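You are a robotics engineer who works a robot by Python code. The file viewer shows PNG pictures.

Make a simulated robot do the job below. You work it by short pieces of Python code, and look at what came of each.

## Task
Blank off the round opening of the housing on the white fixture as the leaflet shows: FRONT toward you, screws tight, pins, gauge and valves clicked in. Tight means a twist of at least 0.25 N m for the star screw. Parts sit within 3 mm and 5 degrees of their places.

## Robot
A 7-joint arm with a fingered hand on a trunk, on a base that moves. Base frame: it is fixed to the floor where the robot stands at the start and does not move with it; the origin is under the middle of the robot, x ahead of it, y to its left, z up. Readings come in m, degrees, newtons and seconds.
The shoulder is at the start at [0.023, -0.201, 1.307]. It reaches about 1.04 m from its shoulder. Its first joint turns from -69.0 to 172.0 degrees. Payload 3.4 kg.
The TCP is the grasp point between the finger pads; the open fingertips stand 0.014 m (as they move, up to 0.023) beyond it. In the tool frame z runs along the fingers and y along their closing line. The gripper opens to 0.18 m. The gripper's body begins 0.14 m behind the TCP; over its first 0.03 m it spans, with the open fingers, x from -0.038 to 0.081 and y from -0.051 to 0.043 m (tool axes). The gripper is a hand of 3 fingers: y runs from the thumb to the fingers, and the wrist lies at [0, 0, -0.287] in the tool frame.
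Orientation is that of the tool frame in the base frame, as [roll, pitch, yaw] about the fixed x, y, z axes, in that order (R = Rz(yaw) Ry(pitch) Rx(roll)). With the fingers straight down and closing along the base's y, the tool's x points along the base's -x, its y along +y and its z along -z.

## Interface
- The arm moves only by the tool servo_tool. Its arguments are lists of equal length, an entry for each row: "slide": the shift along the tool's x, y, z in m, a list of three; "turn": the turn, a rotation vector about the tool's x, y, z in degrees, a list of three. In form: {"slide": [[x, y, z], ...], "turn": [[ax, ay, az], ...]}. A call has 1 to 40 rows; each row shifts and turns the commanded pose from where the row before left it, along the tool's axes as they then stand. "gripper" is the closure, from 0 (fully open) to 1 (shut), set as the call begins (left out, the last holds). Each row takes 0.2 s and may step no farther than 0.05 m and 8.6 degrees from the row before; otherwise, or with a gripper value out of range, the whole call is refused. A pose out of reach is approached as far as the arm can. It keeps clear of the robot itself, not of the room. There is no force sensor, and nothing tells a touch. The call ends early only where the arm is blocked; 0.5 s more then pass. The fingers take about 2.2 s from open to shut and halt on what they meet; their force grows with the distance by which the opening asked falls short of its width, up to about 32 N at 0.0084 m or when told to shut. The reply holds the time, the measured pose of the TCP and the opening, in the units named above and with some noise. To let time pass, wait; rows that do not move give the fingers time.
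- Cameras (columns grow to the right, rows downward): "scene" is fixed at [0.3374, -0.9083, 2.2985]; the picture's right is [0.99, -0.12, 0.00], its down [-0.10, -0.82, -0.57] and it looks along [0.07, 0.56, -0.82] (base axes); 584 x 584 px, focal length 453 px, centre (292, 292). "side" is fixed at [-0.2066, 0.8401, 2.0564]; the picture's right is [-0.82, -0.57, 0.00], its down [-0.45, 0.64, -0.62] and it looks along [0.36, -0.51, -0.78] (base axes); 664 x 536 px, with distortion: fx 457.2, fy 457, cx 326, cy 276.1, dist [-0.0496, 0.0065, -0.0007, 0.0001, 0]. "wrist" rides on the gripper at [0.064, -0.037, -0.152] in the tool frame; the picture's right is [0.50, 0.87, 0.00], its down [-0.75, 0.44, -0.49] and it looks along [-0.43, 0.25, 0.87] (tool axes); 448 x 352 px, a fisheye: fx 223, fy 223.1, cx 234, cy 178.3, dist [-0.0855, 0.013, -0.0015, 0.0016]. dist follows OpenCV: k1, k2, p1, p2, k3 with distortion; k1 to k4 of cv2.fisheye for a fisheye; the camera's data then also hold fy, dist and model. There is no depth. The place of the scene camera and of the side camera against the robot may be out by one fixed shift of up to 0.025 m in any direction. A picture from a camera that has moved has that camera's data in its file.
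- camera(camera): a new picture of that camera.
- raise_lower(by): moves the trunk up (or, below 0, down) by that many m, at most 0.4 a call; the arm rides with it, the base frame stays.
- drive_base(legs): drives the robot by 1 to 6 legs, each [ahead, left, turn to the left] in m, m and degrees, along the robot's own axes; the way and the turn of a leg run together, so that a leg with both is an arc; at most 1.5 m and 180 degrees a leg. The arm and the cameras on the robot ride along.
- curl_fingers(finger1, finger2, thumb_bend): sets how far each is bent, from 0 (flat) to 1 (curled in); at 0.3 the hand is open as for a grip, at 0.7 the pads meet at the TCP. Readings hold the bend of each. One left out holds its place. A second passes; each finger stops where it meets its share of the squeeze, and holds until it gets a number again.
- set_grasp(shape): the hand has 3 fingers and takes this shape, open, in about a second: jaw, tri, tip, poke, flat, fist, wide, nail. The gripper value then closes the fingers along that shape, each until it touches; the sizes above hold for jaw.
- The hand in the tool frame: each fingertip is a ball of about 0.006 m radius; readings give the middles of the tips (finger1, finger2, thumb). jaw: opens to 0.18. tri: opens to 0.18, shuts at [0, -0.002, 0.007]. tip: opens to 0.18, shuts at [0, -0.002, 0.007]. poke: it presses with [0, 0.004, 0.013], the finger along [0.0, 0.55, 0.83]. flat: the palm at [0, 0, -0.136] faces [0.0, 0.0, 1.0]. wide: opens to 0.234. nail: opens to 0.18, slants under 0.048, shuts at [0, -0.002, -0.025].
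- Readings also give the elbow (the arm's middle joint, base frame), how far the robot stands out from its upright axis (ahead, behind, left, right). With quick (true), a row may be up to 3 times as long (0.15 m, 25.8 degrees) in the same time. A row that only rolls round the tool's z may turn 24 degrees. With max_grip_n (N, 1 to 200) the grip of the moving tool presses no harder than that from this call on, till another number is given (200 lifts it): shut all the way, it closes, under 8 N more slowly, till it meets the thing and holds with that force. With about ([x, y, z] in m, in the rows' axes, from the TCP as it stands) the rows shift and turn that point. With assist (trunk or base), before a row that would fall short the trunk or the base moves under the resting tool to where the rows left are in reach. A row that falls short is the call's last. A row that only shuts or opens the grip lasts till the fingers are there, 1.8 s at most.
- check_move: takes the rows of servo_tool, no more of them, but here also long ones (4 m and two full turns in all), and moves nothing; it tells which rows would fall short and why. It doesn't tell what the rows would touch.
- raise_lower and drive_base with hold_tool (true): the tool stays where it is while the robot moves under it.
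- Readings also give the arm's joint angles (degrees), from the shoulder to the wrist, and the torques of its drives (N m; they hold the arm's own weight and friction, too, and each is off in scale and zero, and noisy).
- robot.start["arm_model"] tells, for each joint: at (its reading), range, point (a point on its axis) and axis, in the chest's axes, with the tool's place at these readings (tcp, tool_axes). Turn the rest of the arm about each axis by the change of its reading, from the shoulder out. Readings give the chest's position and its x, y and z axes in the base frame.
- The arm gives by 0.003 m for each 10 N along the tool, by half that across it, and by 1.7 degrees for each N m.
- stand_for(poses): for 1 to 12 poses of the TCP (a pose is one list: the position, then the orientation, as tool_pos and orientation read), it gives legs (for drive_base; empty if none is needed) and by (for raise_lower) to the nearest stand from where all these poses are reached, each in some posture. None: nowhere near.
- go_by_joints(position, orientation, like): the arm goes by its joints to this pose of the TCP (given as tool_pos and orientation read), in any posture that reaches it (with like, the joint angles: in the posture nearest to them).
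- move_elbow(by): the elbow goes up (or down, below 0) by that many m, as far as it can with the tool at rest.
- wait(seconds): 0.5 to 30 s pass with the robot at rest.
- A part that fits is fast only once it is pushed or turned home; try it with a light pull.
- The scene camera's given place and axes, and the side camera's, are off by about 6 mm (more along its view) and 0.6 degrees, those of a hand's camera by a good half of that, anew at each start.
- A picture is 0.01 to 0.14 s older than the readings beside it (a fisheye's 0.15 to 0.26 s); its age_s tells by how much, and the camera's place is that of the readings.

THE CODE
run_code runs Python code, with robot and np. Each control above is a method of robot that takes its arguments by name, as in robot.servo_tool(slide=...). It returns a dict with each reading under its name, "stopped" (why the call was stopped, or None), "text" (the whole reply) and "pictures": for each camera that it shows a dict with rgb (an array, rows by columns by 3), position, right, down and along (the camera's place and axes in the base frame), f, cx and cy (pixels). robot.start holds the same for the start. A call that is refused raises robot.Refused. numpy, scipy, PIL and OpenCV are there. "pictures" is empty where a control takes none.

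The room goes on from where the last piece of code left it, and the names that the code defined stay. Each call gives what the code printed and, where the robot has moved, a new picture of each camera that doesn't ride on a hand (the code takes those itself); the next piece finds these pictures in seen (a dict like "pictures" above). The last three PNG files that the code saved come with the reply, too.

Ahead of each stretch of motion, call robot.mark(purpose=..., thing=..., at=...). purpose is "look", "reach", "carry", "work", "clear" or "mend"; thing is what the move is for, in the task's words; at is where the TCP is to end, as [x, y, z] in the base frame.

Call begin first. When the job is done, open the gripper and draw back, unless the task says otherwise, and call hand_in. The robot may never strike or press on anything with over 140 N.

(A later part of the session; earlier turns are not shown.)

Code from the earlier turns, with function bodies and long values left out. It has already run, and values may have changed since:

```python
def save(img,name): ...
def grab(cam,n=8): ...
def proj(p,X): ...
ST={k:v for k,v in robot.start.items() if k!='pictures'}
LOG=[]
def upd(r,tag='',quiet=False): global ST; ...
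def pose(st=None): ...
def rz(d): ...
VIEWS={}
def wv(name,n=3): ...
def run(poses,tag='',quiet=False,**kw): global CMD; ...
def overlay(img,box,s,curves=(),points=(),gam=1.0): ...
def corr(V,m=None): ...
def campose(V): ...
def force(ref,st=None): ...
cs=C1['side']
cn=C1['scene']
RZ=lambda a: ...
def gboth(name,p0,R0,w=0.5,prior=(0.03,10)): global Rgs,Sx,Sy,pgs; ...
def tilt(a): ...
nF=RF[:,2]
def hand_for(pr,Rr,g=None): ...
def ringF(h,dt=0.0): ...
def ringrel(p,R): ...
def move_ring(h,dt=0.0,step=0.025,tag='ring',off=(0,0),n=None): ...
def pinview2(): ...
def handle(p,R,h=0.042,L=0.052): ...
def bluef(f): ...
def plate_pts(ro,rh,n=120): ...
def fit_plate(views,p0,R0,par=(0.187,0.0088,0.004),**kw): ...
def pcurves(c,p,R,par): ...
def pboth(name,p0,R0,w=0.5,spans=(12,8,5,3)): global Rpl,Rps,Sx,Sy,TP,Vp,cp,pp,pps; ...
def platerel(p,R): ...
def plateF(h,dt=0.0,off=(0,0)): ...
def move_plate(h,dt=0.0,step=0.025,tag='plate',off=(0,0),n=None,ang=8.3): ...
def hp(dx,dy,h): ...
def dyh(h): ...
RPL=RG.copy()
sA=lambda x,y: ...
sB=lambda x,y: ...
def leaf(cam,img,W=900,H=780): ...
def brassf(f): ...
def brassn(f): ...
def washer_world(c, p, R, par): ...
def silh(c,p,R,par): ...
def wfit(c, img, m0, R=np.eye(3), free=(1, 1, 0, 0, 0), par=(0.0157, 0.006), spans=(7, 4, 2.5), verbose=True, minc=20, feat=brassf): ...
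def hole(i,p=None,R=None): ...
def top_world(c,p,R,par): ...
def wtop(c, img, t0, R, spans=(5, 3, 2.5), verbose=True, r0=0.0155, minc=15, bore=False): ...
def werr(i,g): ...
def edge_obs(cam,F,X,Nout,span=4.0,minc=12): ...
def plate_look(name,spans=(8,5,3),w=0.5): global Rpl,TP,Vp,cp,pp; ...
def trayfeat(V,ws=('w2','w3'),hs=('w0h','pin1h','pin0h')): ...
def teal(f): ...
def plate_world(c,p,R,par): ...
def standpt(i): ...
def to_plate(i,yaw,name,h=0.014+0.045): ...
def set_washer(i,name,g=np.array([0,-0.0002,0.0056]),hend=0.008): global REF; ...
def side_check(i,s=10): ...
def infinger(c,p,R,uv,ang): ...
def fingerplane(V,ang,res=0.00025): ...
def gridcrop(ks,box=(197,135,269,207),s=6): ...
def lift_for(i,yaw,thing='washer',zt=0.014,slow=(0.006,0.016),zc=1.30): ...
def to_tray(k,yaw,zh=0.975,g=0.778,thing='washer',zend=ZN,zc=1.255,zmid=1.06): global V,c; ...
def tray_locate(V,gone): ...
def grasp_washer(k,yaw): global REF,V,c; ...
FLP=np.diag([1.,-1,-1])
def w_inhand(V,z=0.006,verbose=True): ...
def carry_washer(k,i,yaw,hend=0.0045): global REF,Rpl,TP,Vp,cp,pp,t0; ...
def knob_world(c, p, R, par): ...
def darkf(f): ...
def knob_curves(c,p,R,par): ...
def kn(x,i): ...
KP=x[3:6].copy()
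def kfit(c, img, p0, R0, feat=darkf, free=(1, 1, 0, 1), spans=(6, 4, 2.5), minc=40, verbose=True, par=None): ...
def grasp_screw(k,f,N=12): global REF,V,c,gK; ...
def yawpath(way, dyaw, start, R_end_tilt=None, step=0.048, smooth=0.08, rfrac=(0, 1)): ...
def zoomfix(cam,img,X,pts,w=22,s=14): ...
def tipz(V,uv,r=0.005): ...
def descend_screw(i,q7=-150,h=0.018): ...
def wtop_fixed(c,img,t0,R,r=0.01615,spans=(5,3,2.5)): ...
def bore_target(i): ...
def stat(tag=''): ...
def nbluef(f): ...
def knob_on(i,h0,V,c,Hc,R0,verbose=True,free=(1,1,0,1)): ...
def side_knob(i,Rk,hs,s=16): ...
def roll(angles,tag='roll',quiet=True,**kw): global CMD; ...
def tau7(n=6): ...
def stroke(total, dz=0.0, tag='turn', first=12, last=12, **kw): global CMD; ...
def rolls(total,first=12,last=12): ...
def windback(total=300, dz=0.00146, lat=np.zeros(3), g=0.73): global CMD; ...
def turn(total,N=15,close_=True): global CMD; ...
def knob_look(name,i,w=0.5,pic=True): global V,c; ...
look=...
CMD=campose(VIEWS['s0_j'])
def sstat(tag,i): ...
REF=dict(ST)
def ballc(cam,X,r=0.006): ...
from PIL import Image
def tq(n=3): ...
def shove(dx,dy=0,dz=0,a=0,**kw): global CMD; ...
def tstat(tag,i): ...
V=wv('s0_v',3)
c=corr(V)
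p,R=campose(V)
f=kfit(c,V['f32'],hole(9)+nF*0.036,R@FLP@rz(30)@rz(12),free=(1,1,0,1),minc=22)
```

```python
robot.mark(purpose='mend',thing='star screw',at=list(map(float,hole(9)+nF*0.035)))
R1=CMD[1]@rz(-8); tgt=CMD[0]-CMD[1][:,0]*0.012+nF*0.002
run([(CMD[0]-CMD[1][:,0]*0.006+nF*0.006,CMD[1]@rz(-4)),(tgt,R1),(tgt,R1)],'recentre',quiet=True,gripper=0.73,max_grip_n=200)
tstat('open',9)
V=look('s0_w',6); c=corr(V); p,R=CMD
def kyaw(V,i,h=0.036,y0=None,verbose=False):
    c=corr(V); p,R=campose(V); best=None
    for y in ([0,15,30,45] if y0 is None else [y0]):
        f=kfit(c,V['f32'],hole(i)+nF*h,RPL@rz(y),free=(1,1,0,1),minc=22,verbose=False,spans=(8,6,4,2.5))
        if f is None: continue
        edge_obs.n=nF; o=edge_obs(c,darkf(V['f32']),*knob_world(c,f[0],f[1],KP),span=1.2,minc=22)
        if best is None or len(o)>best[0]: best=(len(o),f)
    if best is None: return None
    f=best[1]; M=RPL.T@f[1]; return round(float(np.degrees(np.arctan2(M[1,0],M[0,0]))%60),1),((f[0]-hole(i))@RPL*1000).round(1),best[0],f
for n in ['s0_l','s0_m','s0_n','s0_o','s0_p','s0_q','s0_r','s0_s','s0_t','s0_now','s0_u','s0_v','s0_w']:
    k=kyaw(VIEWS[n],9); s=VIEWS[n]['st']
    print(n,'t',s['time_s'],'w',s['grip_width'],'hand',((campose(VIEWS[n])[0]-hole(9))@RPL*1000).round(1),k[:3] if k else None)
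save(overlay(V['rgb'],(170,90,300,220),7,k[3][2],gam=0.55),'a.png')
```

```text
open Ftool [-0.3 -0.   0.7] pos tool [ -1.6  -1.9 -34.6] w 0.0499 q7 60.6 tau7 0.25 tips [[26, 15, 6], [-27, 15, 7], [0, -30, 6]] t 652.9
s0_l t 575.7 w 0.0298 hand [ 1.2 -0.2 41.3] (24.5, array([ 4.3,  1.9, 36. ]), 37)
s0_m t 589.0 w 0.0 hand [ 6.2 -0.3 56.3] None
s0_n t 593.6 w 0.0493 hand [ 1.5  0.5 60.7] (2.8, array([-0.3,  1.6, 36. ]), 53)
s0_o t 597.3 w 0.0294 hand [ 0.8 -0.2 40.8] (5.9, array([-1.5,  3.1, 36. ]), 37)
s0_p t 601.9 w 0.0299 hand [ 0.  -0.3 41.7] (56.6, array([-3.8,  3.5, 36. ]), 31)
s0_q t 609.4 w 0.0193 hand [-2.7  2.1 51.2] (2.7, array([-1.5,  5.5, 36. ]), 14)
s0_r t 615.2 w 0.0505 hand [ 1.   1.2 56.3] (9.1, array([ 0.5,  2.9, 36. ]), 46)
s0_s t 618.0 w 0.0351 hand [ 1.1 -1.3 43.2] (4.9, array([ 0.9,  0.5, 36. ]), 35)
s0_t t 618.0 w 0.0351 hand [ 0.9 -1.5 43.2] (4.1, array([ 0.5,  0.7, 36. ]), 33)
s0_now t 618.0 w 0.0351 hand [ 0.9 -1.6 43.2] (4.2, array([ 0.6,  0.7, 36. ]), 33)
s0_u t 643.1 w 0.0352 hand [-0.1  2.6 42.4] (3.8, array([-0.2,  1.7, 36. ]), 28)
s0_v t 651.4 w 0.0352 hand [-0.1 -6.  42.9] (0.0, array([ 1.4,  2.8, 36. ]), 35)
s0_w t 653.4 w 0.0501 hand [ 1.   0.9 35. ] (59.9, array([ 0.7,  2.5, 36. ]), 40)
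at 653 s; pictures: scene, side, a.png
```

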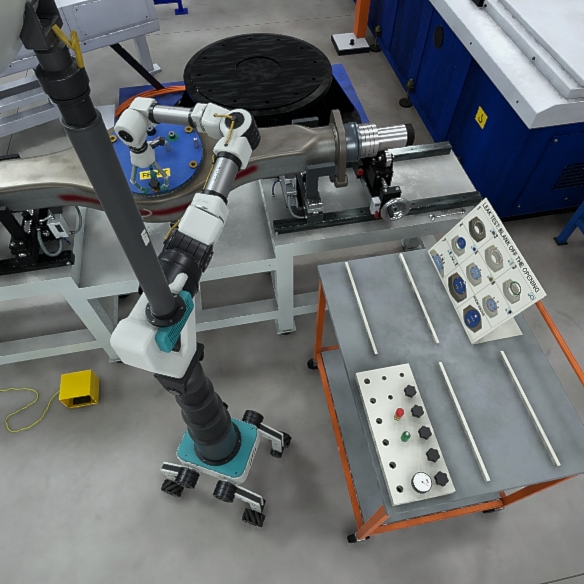

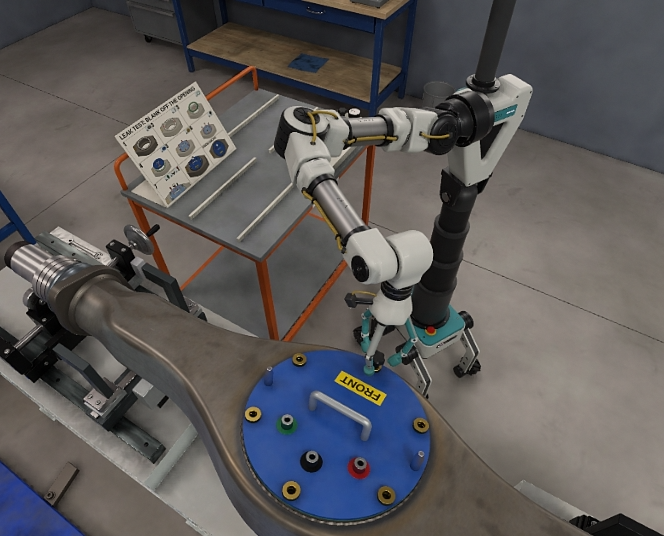

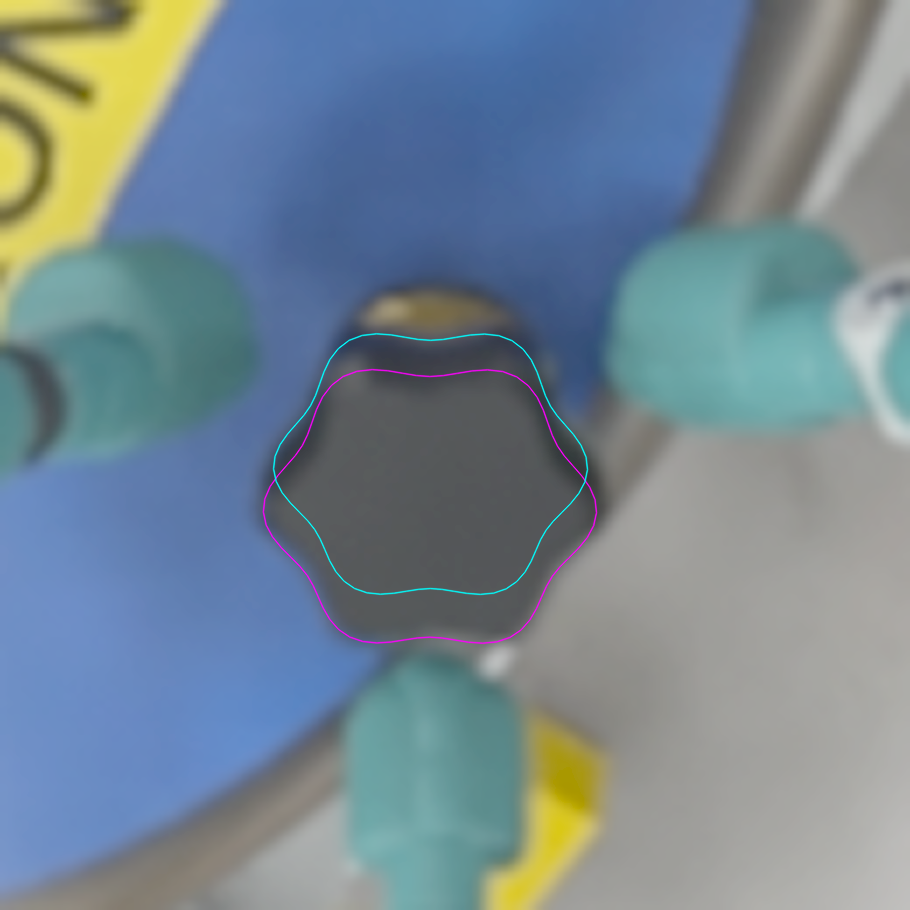

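```python
def burst(n=10):
    fr=[]
    for i in range(n):
        r=robot.camera(camera='wrist'); q=dict(r['pictures']['wrist']); q['f32']=q['rgb'].astype(np.float32); q['taken']=r.get('taken'); q['text']=r.get('text'); fr.append(q)
    return fr
def sheet(fr,box=(175,95,295,215),z=2.5,cols=4,name='a.png'):
    w,h=int((box[2]-box[0])*z),int((box[3]-box[1])*z); M=Image.new('RGB',(w*cols,h*((len(fr)+cols-1)//cols)))
    for i,f_ in enumerate(fr): M.paste(Image.fromarray((255*(f_['rgb'][box[1]:box[3],box[0]:box[2]]/255.)**0.6).astype(np.uint8)).resize((w,h),Image.BICUBIC),((i%cols)*w,(i//cols)*h))
    M.save(name)
robot.mark(purpose='work',thing='star screw',at=list(map(float,hole(9)+nF*0.034)))
REF=dict(ST); lat=(k[3][0]-CMD[0]); lat-=nF*(lat@nF); d=CMD[1].T@lat*0.7; print(d)
shove(d[0],d[1],0.001,gripper=1.0,max_grip_n=5); tstat('close',9)
fr=burst(12)
for f_ in fr: print(f_['taken'],f_['age_s'],((campose(f_)[0]-hole(9))@RPL*1000).round(1))
upd(robot.wait(seconds=0.5),'wait',True); tstat('after',9)
sheet(fr)
```

```text
[-0.0011  0.0002  0.    ]
close Ftool [ 1.2 -0.9 -3.2] pos tool [ -1.6  -1.9 -34.5] w 0.0326 q7 60.7 tau7 0.2 tips [[19, 11, 8], [-20, 12, 7], [0, -23, 7]] t 654.4
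 0.199 [ 0.9  1.  35.2]
 0.216 [ 0.9  1.  35.5]
 0.219 [ 0.2  0.7 35.8]
 0.203 [ 0.1  0.7 36.2]
 0.206 [ 0.6  1.1 35.6]
 0.2 [ 0.6  1.1 35.8]
 0.226 [ 0.5  1.1 36. ]
 0.22 [ 0.5 -0.7 36.8]
 0.223 [ 0.4 -0.6 37.3]
 0.207 [-0.1  1.7 37.2]
 0.21 [-0.1  1.6 37.4]
 0.194 [-0.1  1.6 37.4]
after Ftool [-0.5  0.5 -6.3] pos tool [ -2.1  -0.5 -36.3] w 0.03 q7 60.5 tau7 0.15 tips [[19, 12, 7], [-14, 9, 8], [0, -23, 7]] t 655.6
at 656 s; pictures: scene, side, a.png
```

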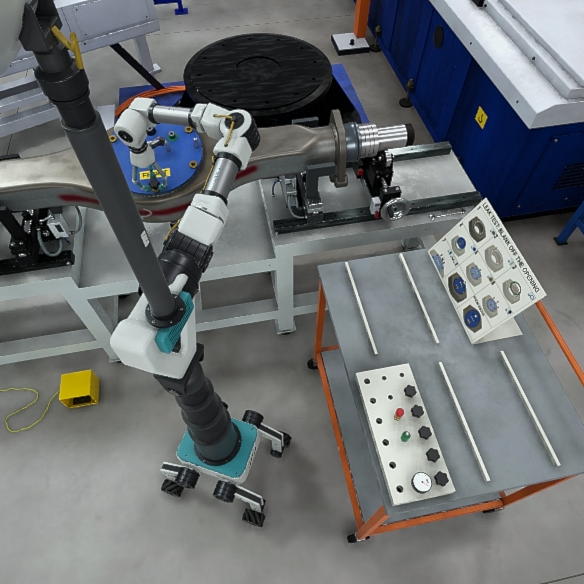

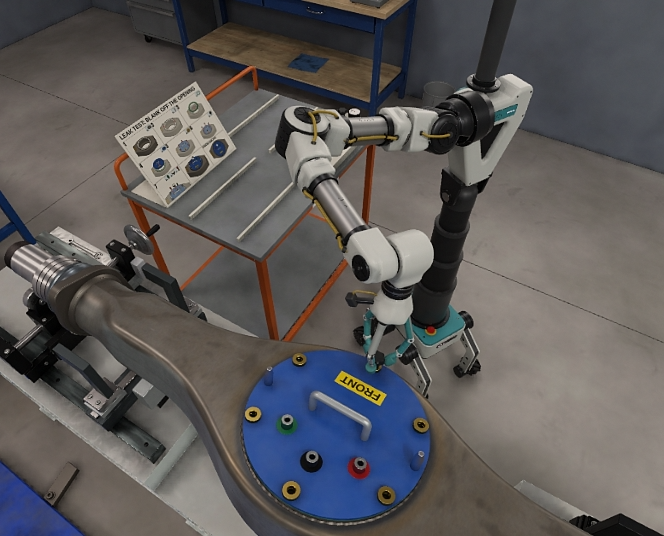

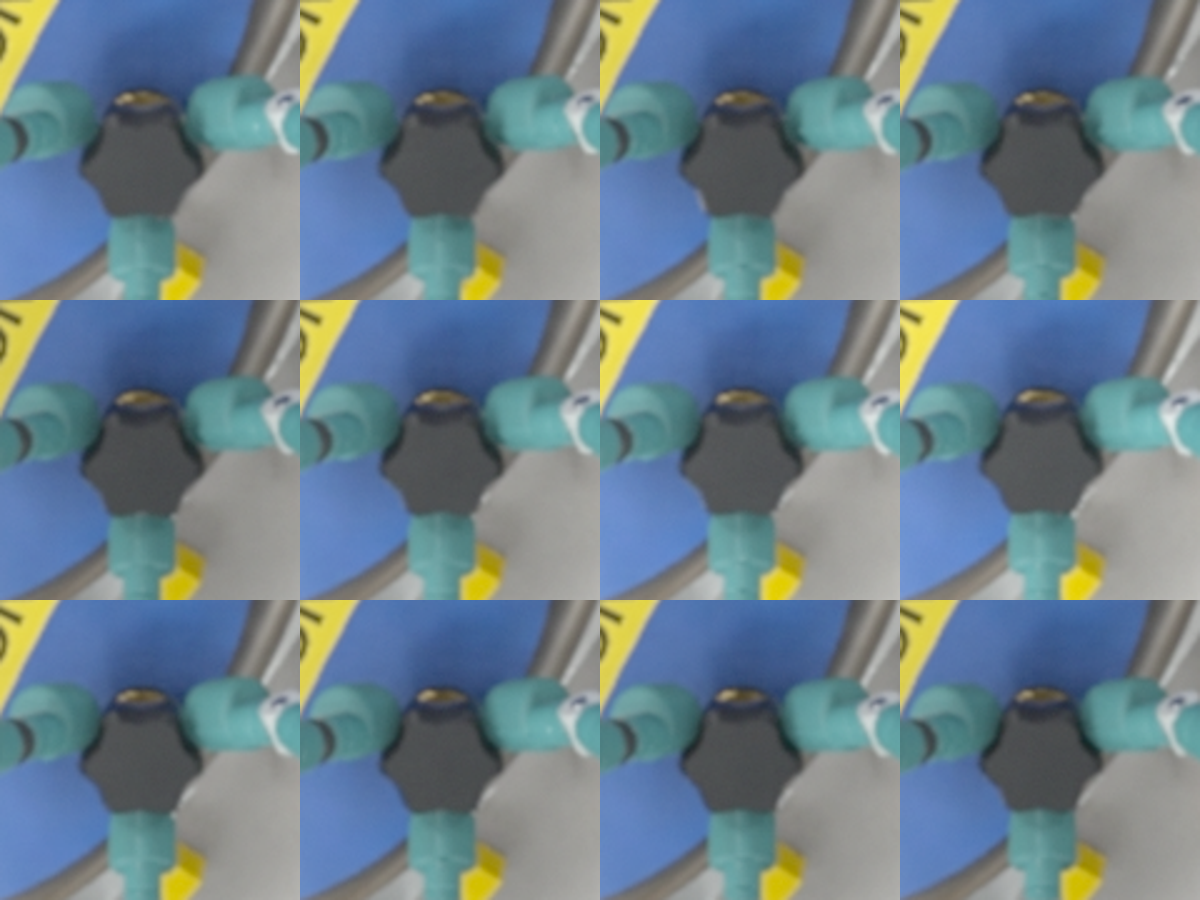

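```python
fr2=burst(8)
for f_ in fr2: print(f_['age_s'],((campose(f_)[0]-hole(9))@RPL*1000).round(1))
upd(robot.wait(seconds=0.5),'wait',True); tstat('after',9); print(ST['bend'],ST['fingertips'])
sheet([fr[0],fr[11],fr2[0],fr2[-1]],box=(180,110,290,210),z=6,cols=2)
```

```text
0.209 [-0.4  1.1 40.9]
0.199 [-0.3  1.1 40.9]
0.216 [-0.3  1.1 40.9]
0.199 [-0.3  1.1 40.9]
0.203 [-0.3  1.1 40.9]
0.22 [-0.3  1.1 40.9]
0.213 [-0.3  1.1 40.9]
0.217 [-0.3  1.1 40.9]
after Ftool [  0.    0.2 -13.4] pos tool [ -1.    0.3 -40. ] w 0.0306 q7 60.3 tau7 0.16 tips [[17, 10, 6], [-15, 8, 8], [0, -21, 7]] t 660.2
[0.64, 0.65, 0.63] [[0.0171, 0.0097, 0.0058], [-0.0153, 0.0085, 0.0077], [0.0003, -0.0206, 0.0071]]
at 660 s; pictures: scene, side, a.png
```

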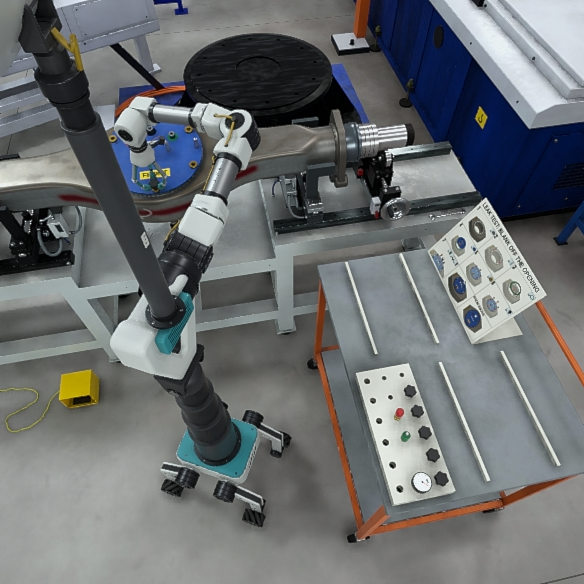

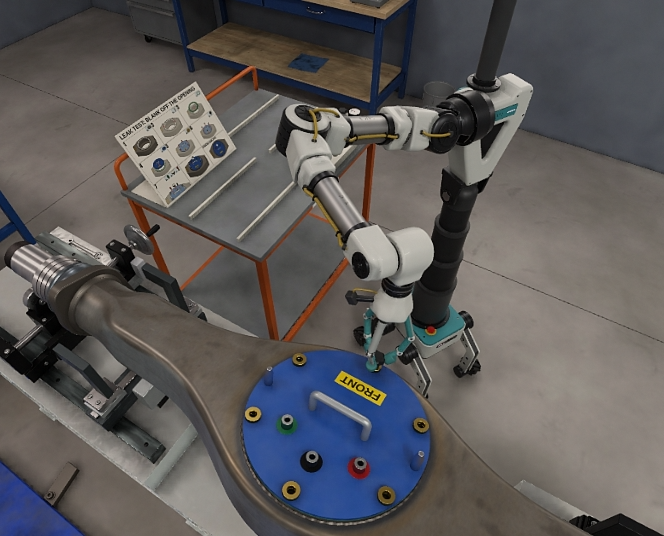

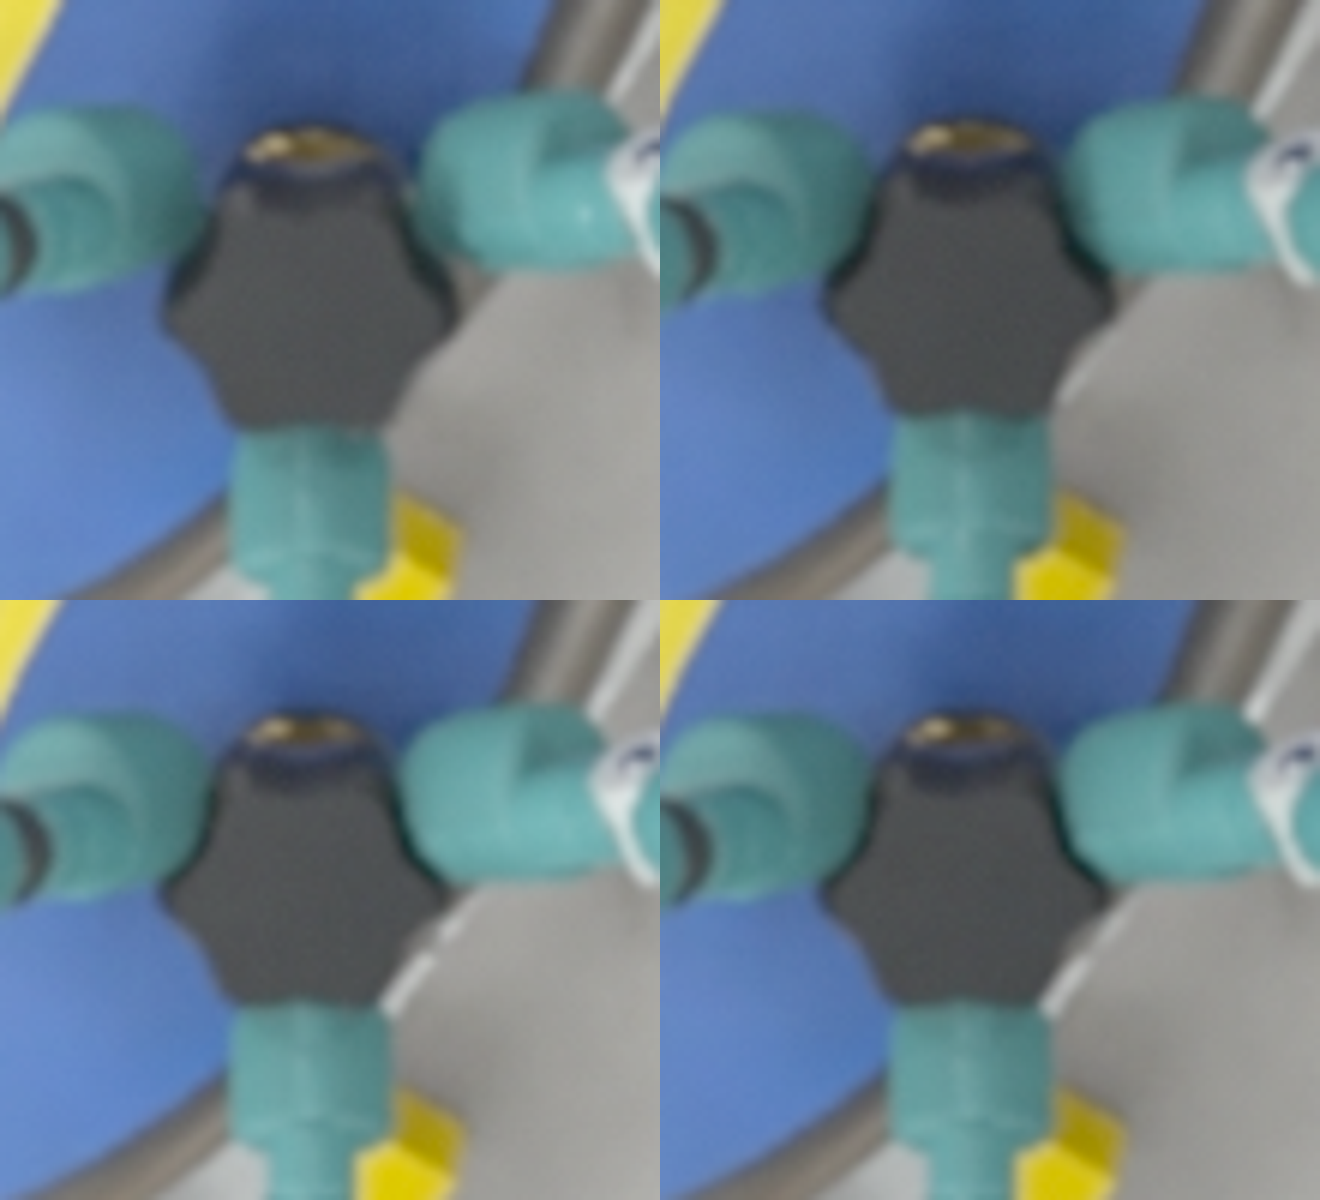

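```python
for n in ['s0_h','s0_i','s0_j','s0_k','s0_l','s0_n','s0_r','s0_w']:
    Vv=VIEWS[n]; cc=corr(Vv); k=kyaw(Vv,9,h=0.040)
    if k is None: print(n,None); continue
    f=kfit(cc,Vv['f32'],k[3][0],k[3][1],free=(1,1,1,1),minc=22,verbose=False,spans=(4,2.5,2))
    print(n,Vv['st']['time_s'],'w',Vv['st']['grip_width'],'q7',Vv['st']['joint angles'][6],'hand',((campose(Vv)[0]-hole(9))@RPL*1000).round(1),'h40',k[:3],'zfree',((f[0]-hole(9))@RPL*1000).round(1))
Sx=grab('side',10); Nx=grab('scene',10); p,R=pose()
tips=p+np.array(ST['fingertips'])@R.T
def dots(cam,X,col,rad=0.006):
    out=[]
    for x in X:
        a=np.linspace(0,2*np.pi,30); d=x-cam['position']; d/=np.linalg.norm(d); e1=np.cross(d,[0,0,1]); e1/=np.linalg.norm(e1); e2=np.cross(d,e1)
        out.append((proj(cam,x+rad*(np.outer(np.cos(a),e1)+np.outer(np.sin(a),e2))),col))
    return out
u=proj(cs,(hole(9)+nF*0.035)[None])[0].astype(int)
save(overlay(Sx['rgb'],(u[0]-35,u[1]-45,u[0]+35,u[1]+25),13,[],gam=0.6),'a.png')
u=proj(cn,(hole(9)+nF*0.035)[None])[0].astype(int)
save(overlay(Nx['rgb'],(u[0]-30,u[1]-40,u[0]+30,u[1]+20),15,[],gam=0.6),'b.png')
V=wv('s0_x',6); c=corr(V)
save(overlay(V['rgb'],(170,90,300,220),7,dots(c,campose(V)[0]+np.array(ST['fingertips'])@campose(V)[1].T,(255,0,0)),gam=0.55),'c.png')
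```

```text
s0_h 543.5 w 0.0317 q7 -48.1 hand [ 1.1  1.4 47.8] h40 (49.3, array([-2.4, -3.4, 40. ]), 23) zfree [ 2.6  2.4 51.7]
s0_i 546.6 w 0.0308 q7 158.8 hand [ 1.   0.8 44.7] h40 (22.0, array([ 4.6,  2.2, 40. ]), 39) zfree [ 2.2  1.1 44.9]
s0_j 551.5 w 0.0498 q7 -139.8 hand [ 1.  -0.1 48.9] h40 (21.6, array([ 5.1, -3.6, 40. ]), 43) zfree [ 2.2 -0.8 47.6]
s0_k 569.6 w 0.0472 q7 -139.7 hand [ 0.9 -0.7 44.7] h40 (25.8, array([ 2.9, -2.5, 40. ]), 42) zfree [ 1.1 -0.7 44.6]
s0_l 575.7 w 0.0298 q7 159.5 hand [ 1.2 -0.2 41.3] h40 (23.6, array([ 2.3,  0.9, 40. ]), 44) zfree [ 0.9  0.4 42.3]
s0_n 593.6 w 0.0493 q7 36.3 hand [ 1.5  0.5 60.7] h40 (5.4, array([ 1.3,  0.7, 40. ]), 55) zfree [ 1.2  0.7 39.8]
s0_r 615.2 w 0.0505 q7 54.3 hand [ 1.   1.2 56.3] h40 (4.4, array([ 1.3,  1.3, 40. ]), 47) zfree [ 1.5  1.1 40.4]
s0_w 653.4 w 0.0501 q7 60.6 hand [ 1.   0.9 35. ] h40 (0.3, array([ 1.6,  0.6, 40. ]), 41) zfree [ 1.6  0.7 39.8]
at 664 s; pictures: a.png, b.png, c.png
```

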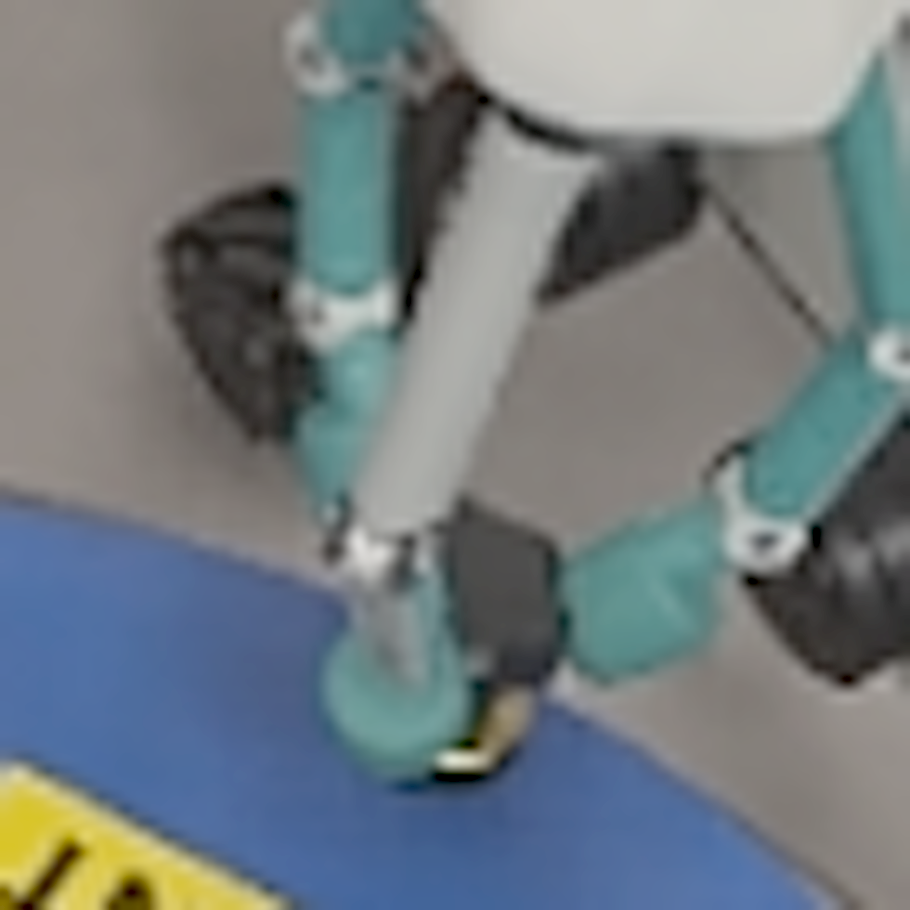

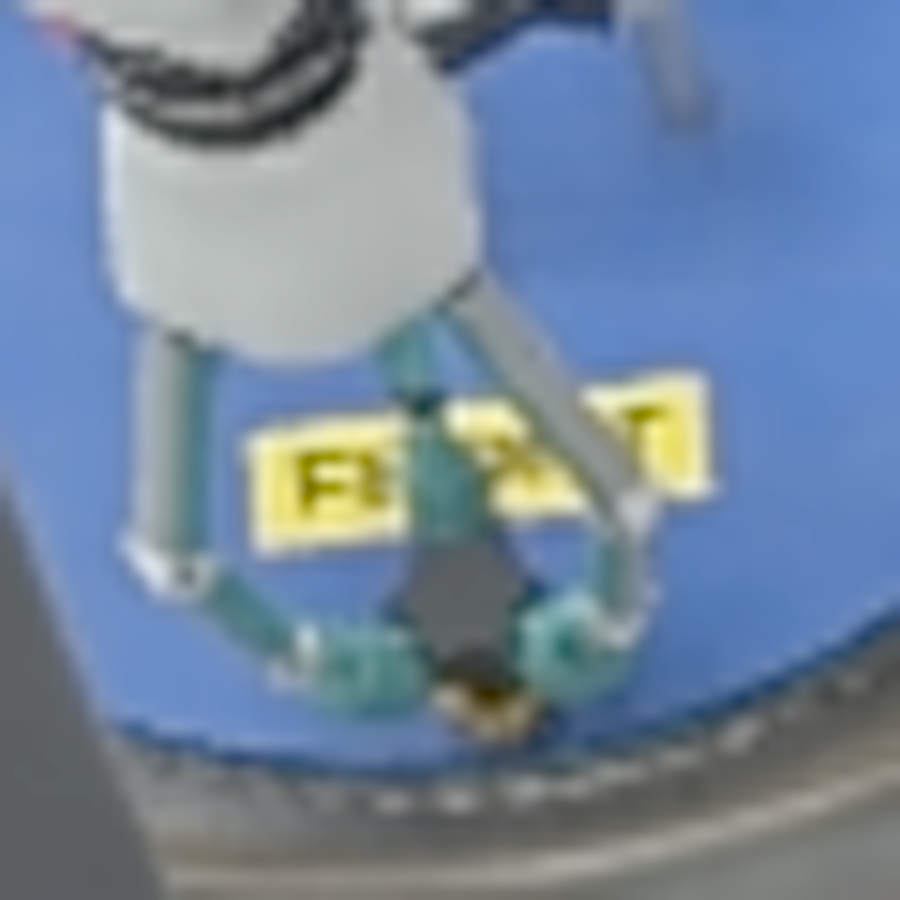

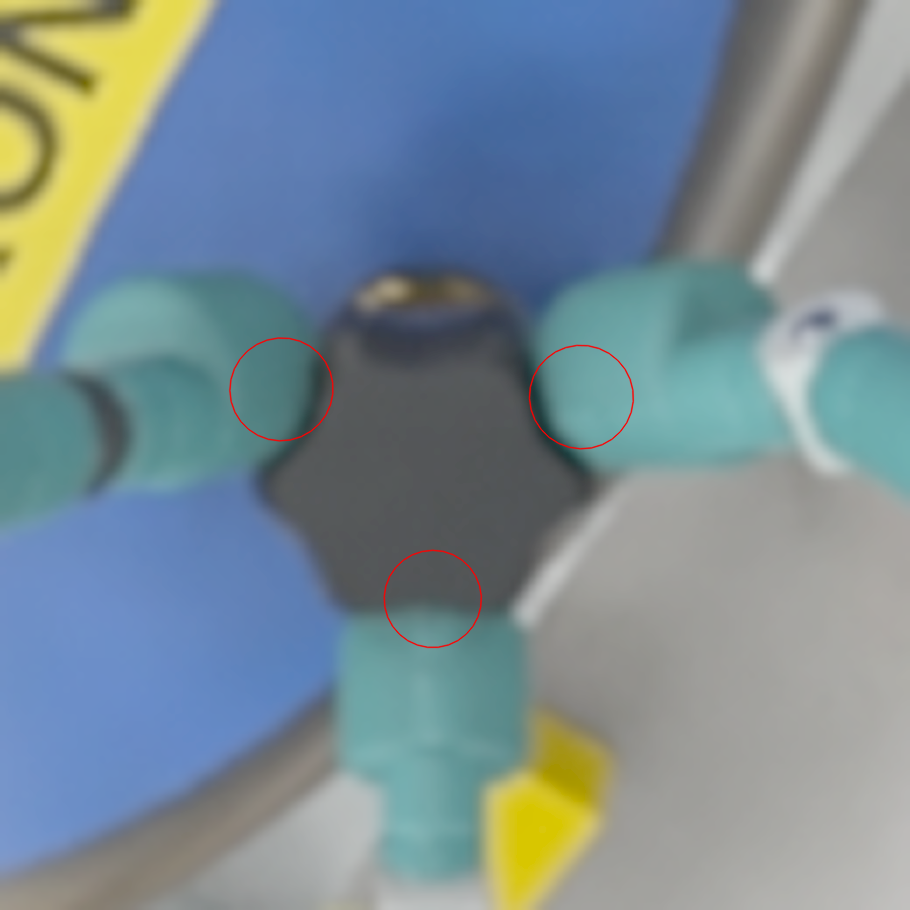

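```python
robot.mark(purpose='work',thing='star screw',at=list(map(float,hole(9)+nF*0.040)))
def kstat(name,i,h=0.040,pic=True,w=0.5):
    global V,c
    if w: upd(robot.wait(seconds=w),'wait',True)
    tstat(name,i); V=wv(name,4); c=corr(V); k=kyaw(V,i,h=h)
    if k is None: print('no fit'); cu=[]
    else:
        f=kfit(c,V['f32'],k[3][0],k[3][1],free=(1,1,1,1),minc=22,verbose=False,spans=(4,2.5,2)); R=campose(V)[1]
        M=RPL.T@R@FLP@rz(30); hy=np.degrees(np.arctan2(M[1,0],M[0,0]))%60
        print('  knob yaw',k[0],'hand yaw',round(hy,1),'n',k[2],'zfree',None if f is None else ((f[0]-hole(i))@RPL*1000).round(1)); cu=k[3][2]
    if pic: save(overlay(V['rgb'],(170,90,300,220),6,cu,gam=0.55),'a.png')
    return k
roll([10.0,10.0,10.0]); tstat('roll',9)
k=kstat('s0_y',9)
```

```text
roll Ftool [ -5.3  -0.3 -11.8] pos tool [ -4.3   1.3 -39.2] w 0.0312 q7 89.6 tau7 0.38 tips [[22, 8, 7], [-12, 10, 6], [0, -22, 7]] t 665.2
s0_y Ftool [-5.2 -1.  -9.9] pos tool [ -4.2   1.2 -39.3] w 0.0304 q7 89.8 tau7 0.38 tips [[22, 9, 7], [-12, 10, 7], [0, -22, 7]] t 665.8
  knob yaw 49.2 hand yaw 30.5 n 26 zfree [ 2.9  1.8 36.1]
at 666 s; pictures: scene, side, a.png
```

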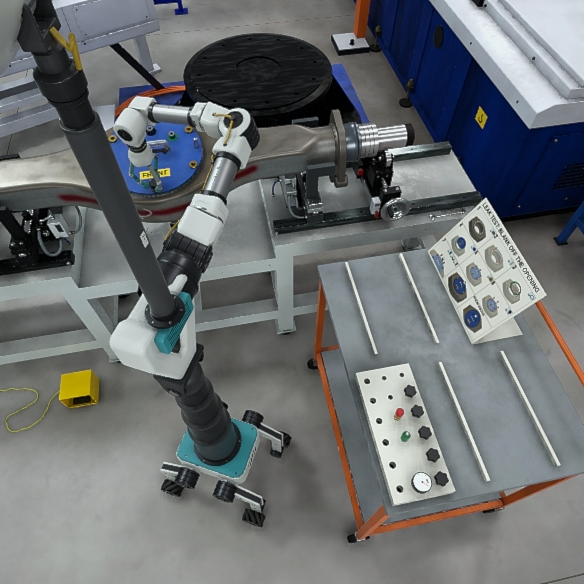

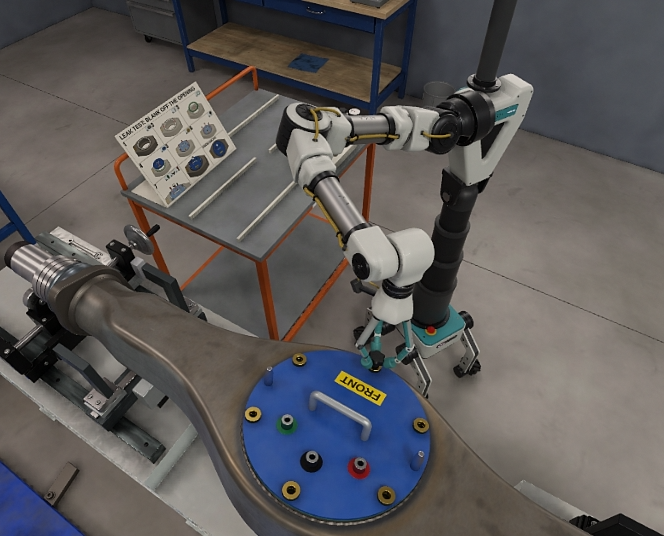

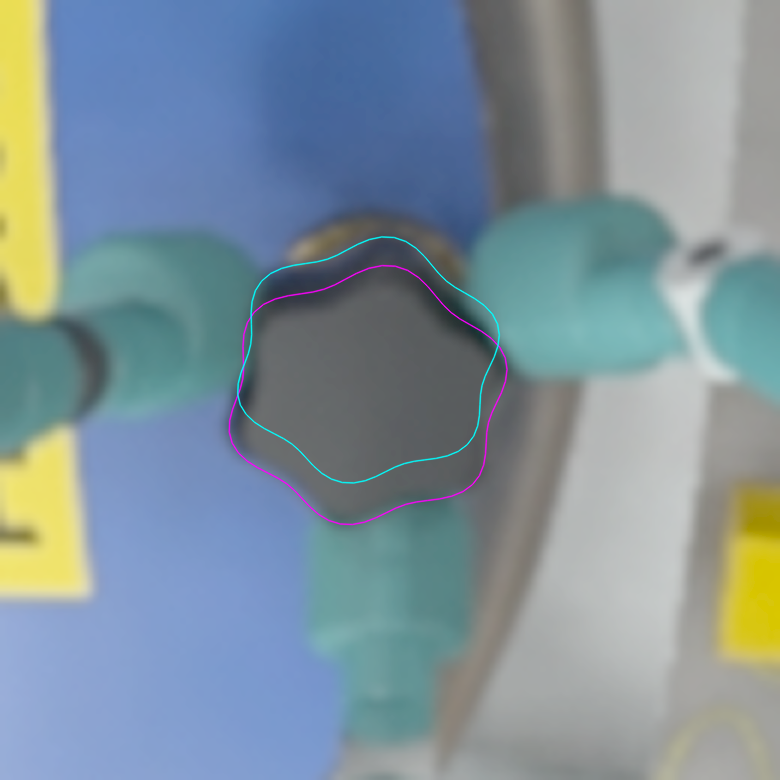

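```python
shove(0.002,0,0.004,6,gripper=1.0,max_grip_n=9); tstat('9N',9)
if ((np.array(ST['tool_pos'])-hole(9))@nF)<0.044:
    roll([8.0]); tstat('roll',9)
k=kstat('s0_z',9)
```

```text
9N Ftool [ -8.   -1.2 -11.3] pos tool [ -3.3   1.6 -35.9] w 0.0299 q7 95.8 tau7 0.44 tips [[18, 6, 6], [-10, 11, 6], [0, -21, 6]] t 670.3
roll Ftool [ -4.9  -1.1 -10.5] pos tool [ -2.2   2.9 -34.2] w 0.0297 q7 103.5 tau7 0.39 tips [[18, 6, 6], [-10, 12, 6], [0, -21, 6]] t 671.1
s0_z Ftool [ -6.8  -0.7 -12.1] pos tool [ -2.    3.1 -34.4] w 0.0297 q7 103.6 tau7 0.43 tips [[18, 6, 6], [-11, 12, 6], [0, -21, 6]] t 671.7
  knob yaw 35.7 hand yaw 16.7 n 30 zfree [ 0.4  0.5 43.3]
at 672 s; pictures: scene, side, a.png
```

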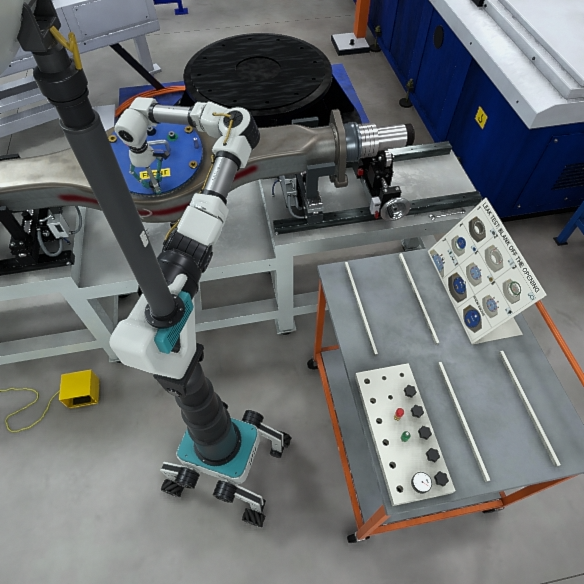

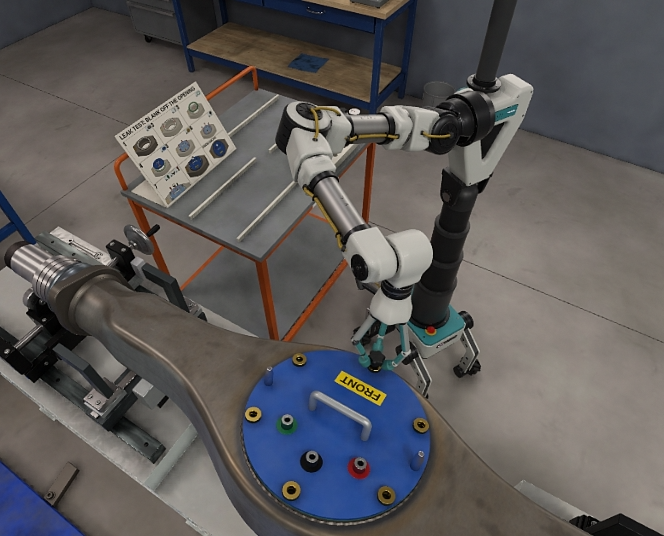

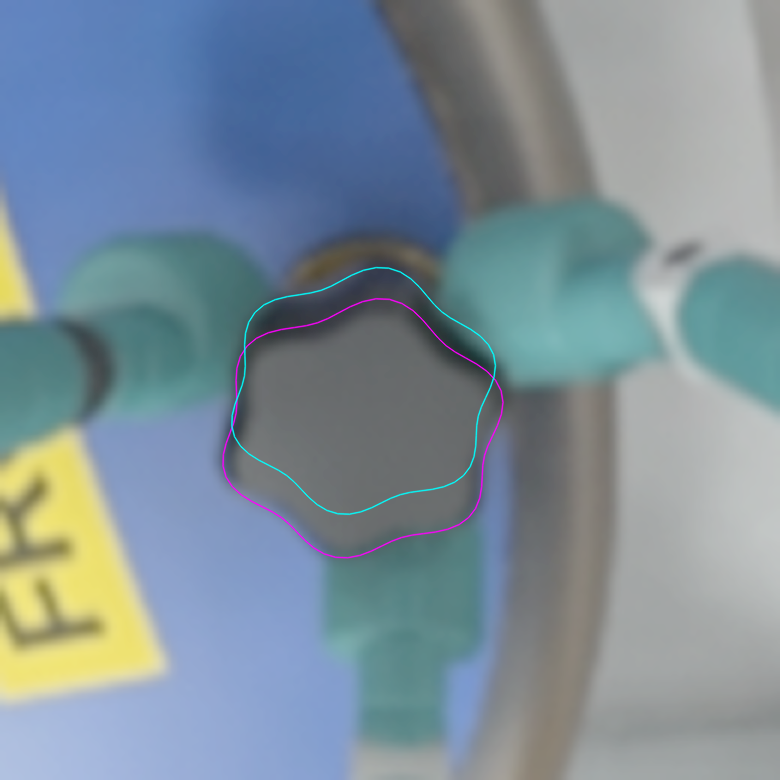

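```python
shove(0.001,0,0.0,8,gripper=1.0,max_grip_n=13); tstat('13N',9)
for j in range(2):
    if ((np.array(ST['tool_pos'])-hole(9))@nF)<0.044 and ST['joint torques'][6]<0.6:
        roll([12.0]); tstat('roll',9)
k=kstat('s0_z2',9)
```

```text
13N Ftool [-10.7  -1.  -12.4] pos tool [ -2.2   0.9 -34.7] w 0.0314 q7 112.1 tau7 0.43 tips [[19, 3, 5], [-9, 13, 6], [0, -20, 6]] t 675.7
roll Ftool [-14.9  -1.1 -14.9] pos tool [ -3.7   1.2 -37. ] w 0.0306 q7 123.7 tau7 0.5 tips [[20, 1, 5], [-7, 15, 6], [0, -20, 4]] t 676.8
roll Ftool [-15.5  -0.3  -9.8] pos tool [ -4.7  -0.6 -33.1] w 0.0297 q7 135.1 tau7 0.55 tips [[22, -1, 5], [-5, 17, 5], [0, -19, 4]] t 677.7
s0_z2 Ftool [-16.3  -0.4 -12.2] pos tool [ -4.8   0.4 -33.8] w 0.0301 q7 135.4 tau7 0.61 tips [[22, 0, 5], [-5, 16, 4], [0, -19, 4]] t 678.3
  knob yaw 18.0 hand yaw 44.8 n 35 zfree [-0.2 -1.1 43.4]
at 679 s; pictures: scene, side, a.png
```

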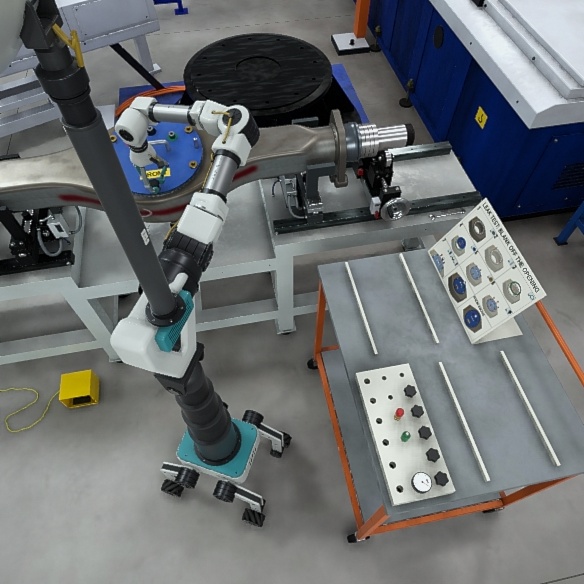

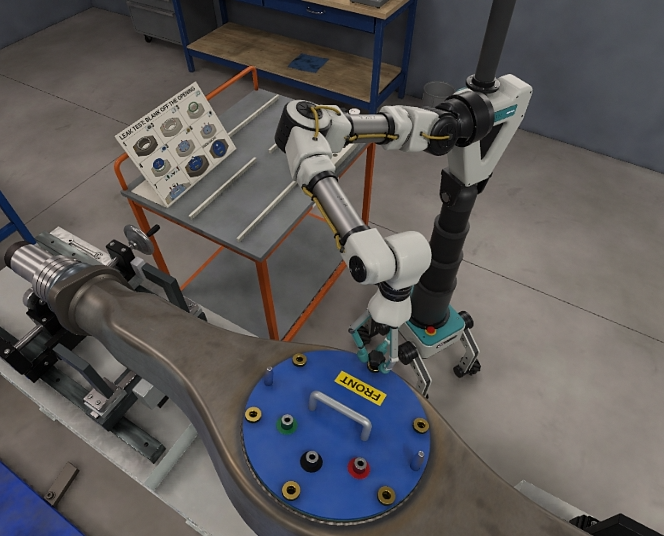

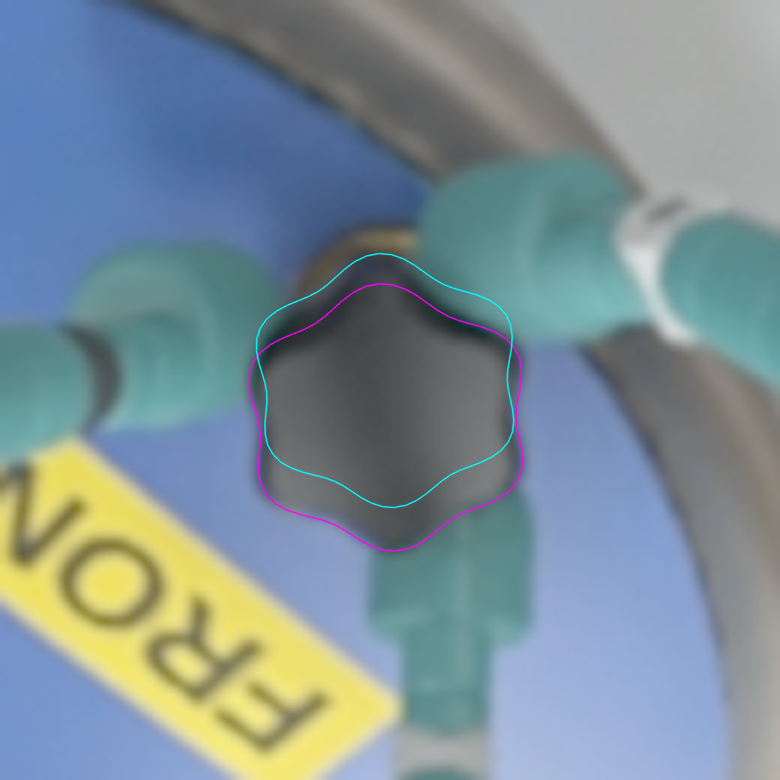

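```python
shove(0.0,0,0.0,12,gripper=1.0,max_grip_n=15); tstat('15N',9)
print(tq(2))
k=kstat('s0_z3',9,w=0)
import numpy as np
A=np.array([[s['joint angles'][6],s['joint torques'][6]] for t_,s in LOG[-75:] if t_ in('turn',) and s['time_s']<586]); print(A)
```

```text
15N Ftool [-19.4  -0.8 -12.2] pos tool [ -7.9  -1.9 -34.4] w 0.0284 q7 147.5 tau7 0.64 tips [[25, -4, 5], [-1, 18, 4], [0, -18, 5]] t 680.2
[0.64 0.61]
s0_z3 Ftool [-19.4  -1.6 -12. ] pos tool [ -8.1  -2.  -34.8] w 0.0282 q7 147.7 tau7 0.61 tips [[25, -4, 5], [-1, 18, 4], [0, -16, 4]] t 680.7
  knob yaw 14.8 hand yaw 32.8 n 31 zfree [ 1.2  0.  39.2]
[[158.9    0.21]
 [159.3    0.3 ]
 [159.7    0.22]
 [ 40.6    0.28]
 [159.5    0.29]
 [-83.7    0.29]
 [-23.6    0.23]
 [ 36.5    0.26]]
at 681 s; pictures: scene, side, a.png
```

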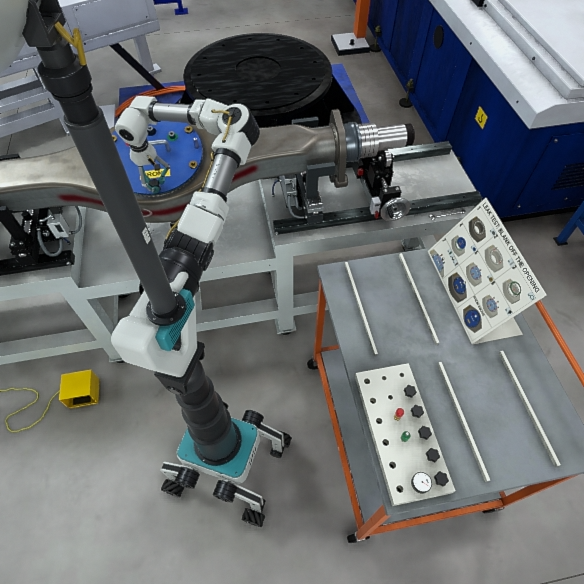

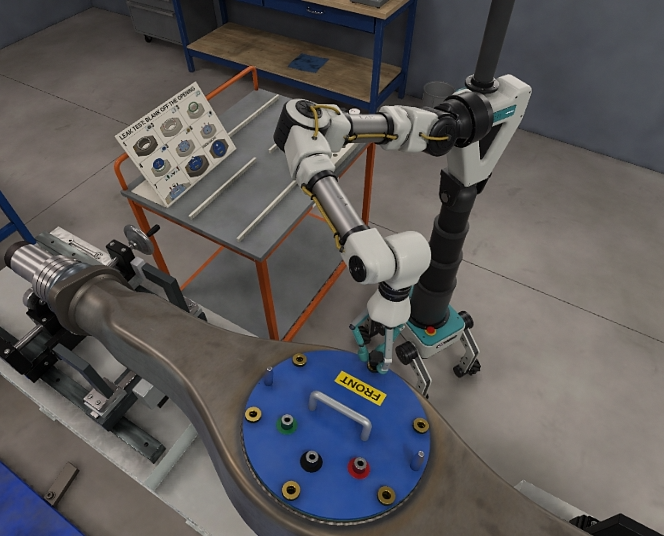

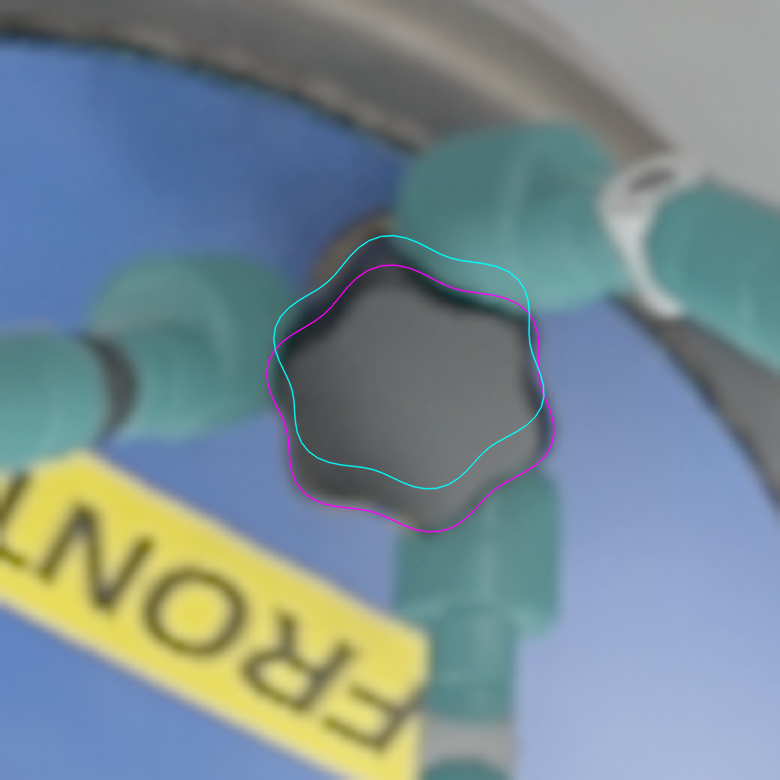

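```python
shove(0.0,0,-0.0055,0); tstat('ease',9)
print(tq(2))
k=kstat('s0_z4',9,w=0)
```

```text
ease Ftool [-18.7  -1.8  -5.7] pos tool [ -7.9  -1.7 -35.7] w 0.0281 q7 147.8 tau7 0.65 tips [[24, -5, 4], [0, 18, 5], [0, -18, 5]] t 681.4
[0.65 0.64]
s0_z4 Ftool [-18.8  -2.1  -5.7] pos tool [ -7.8  -1.6 -35.9] w 0.0281 q7 148.0 tau7 0.64 tips [[24, -5, 4], [0, 18, 5], [0, -18, 5]] t 681.9
  knob yaw 14.8 hand yaw 32.8 n 33 zfree [ 1.5  2.1 38.9]
at 682 s; pictures: scene, side, a.png
```

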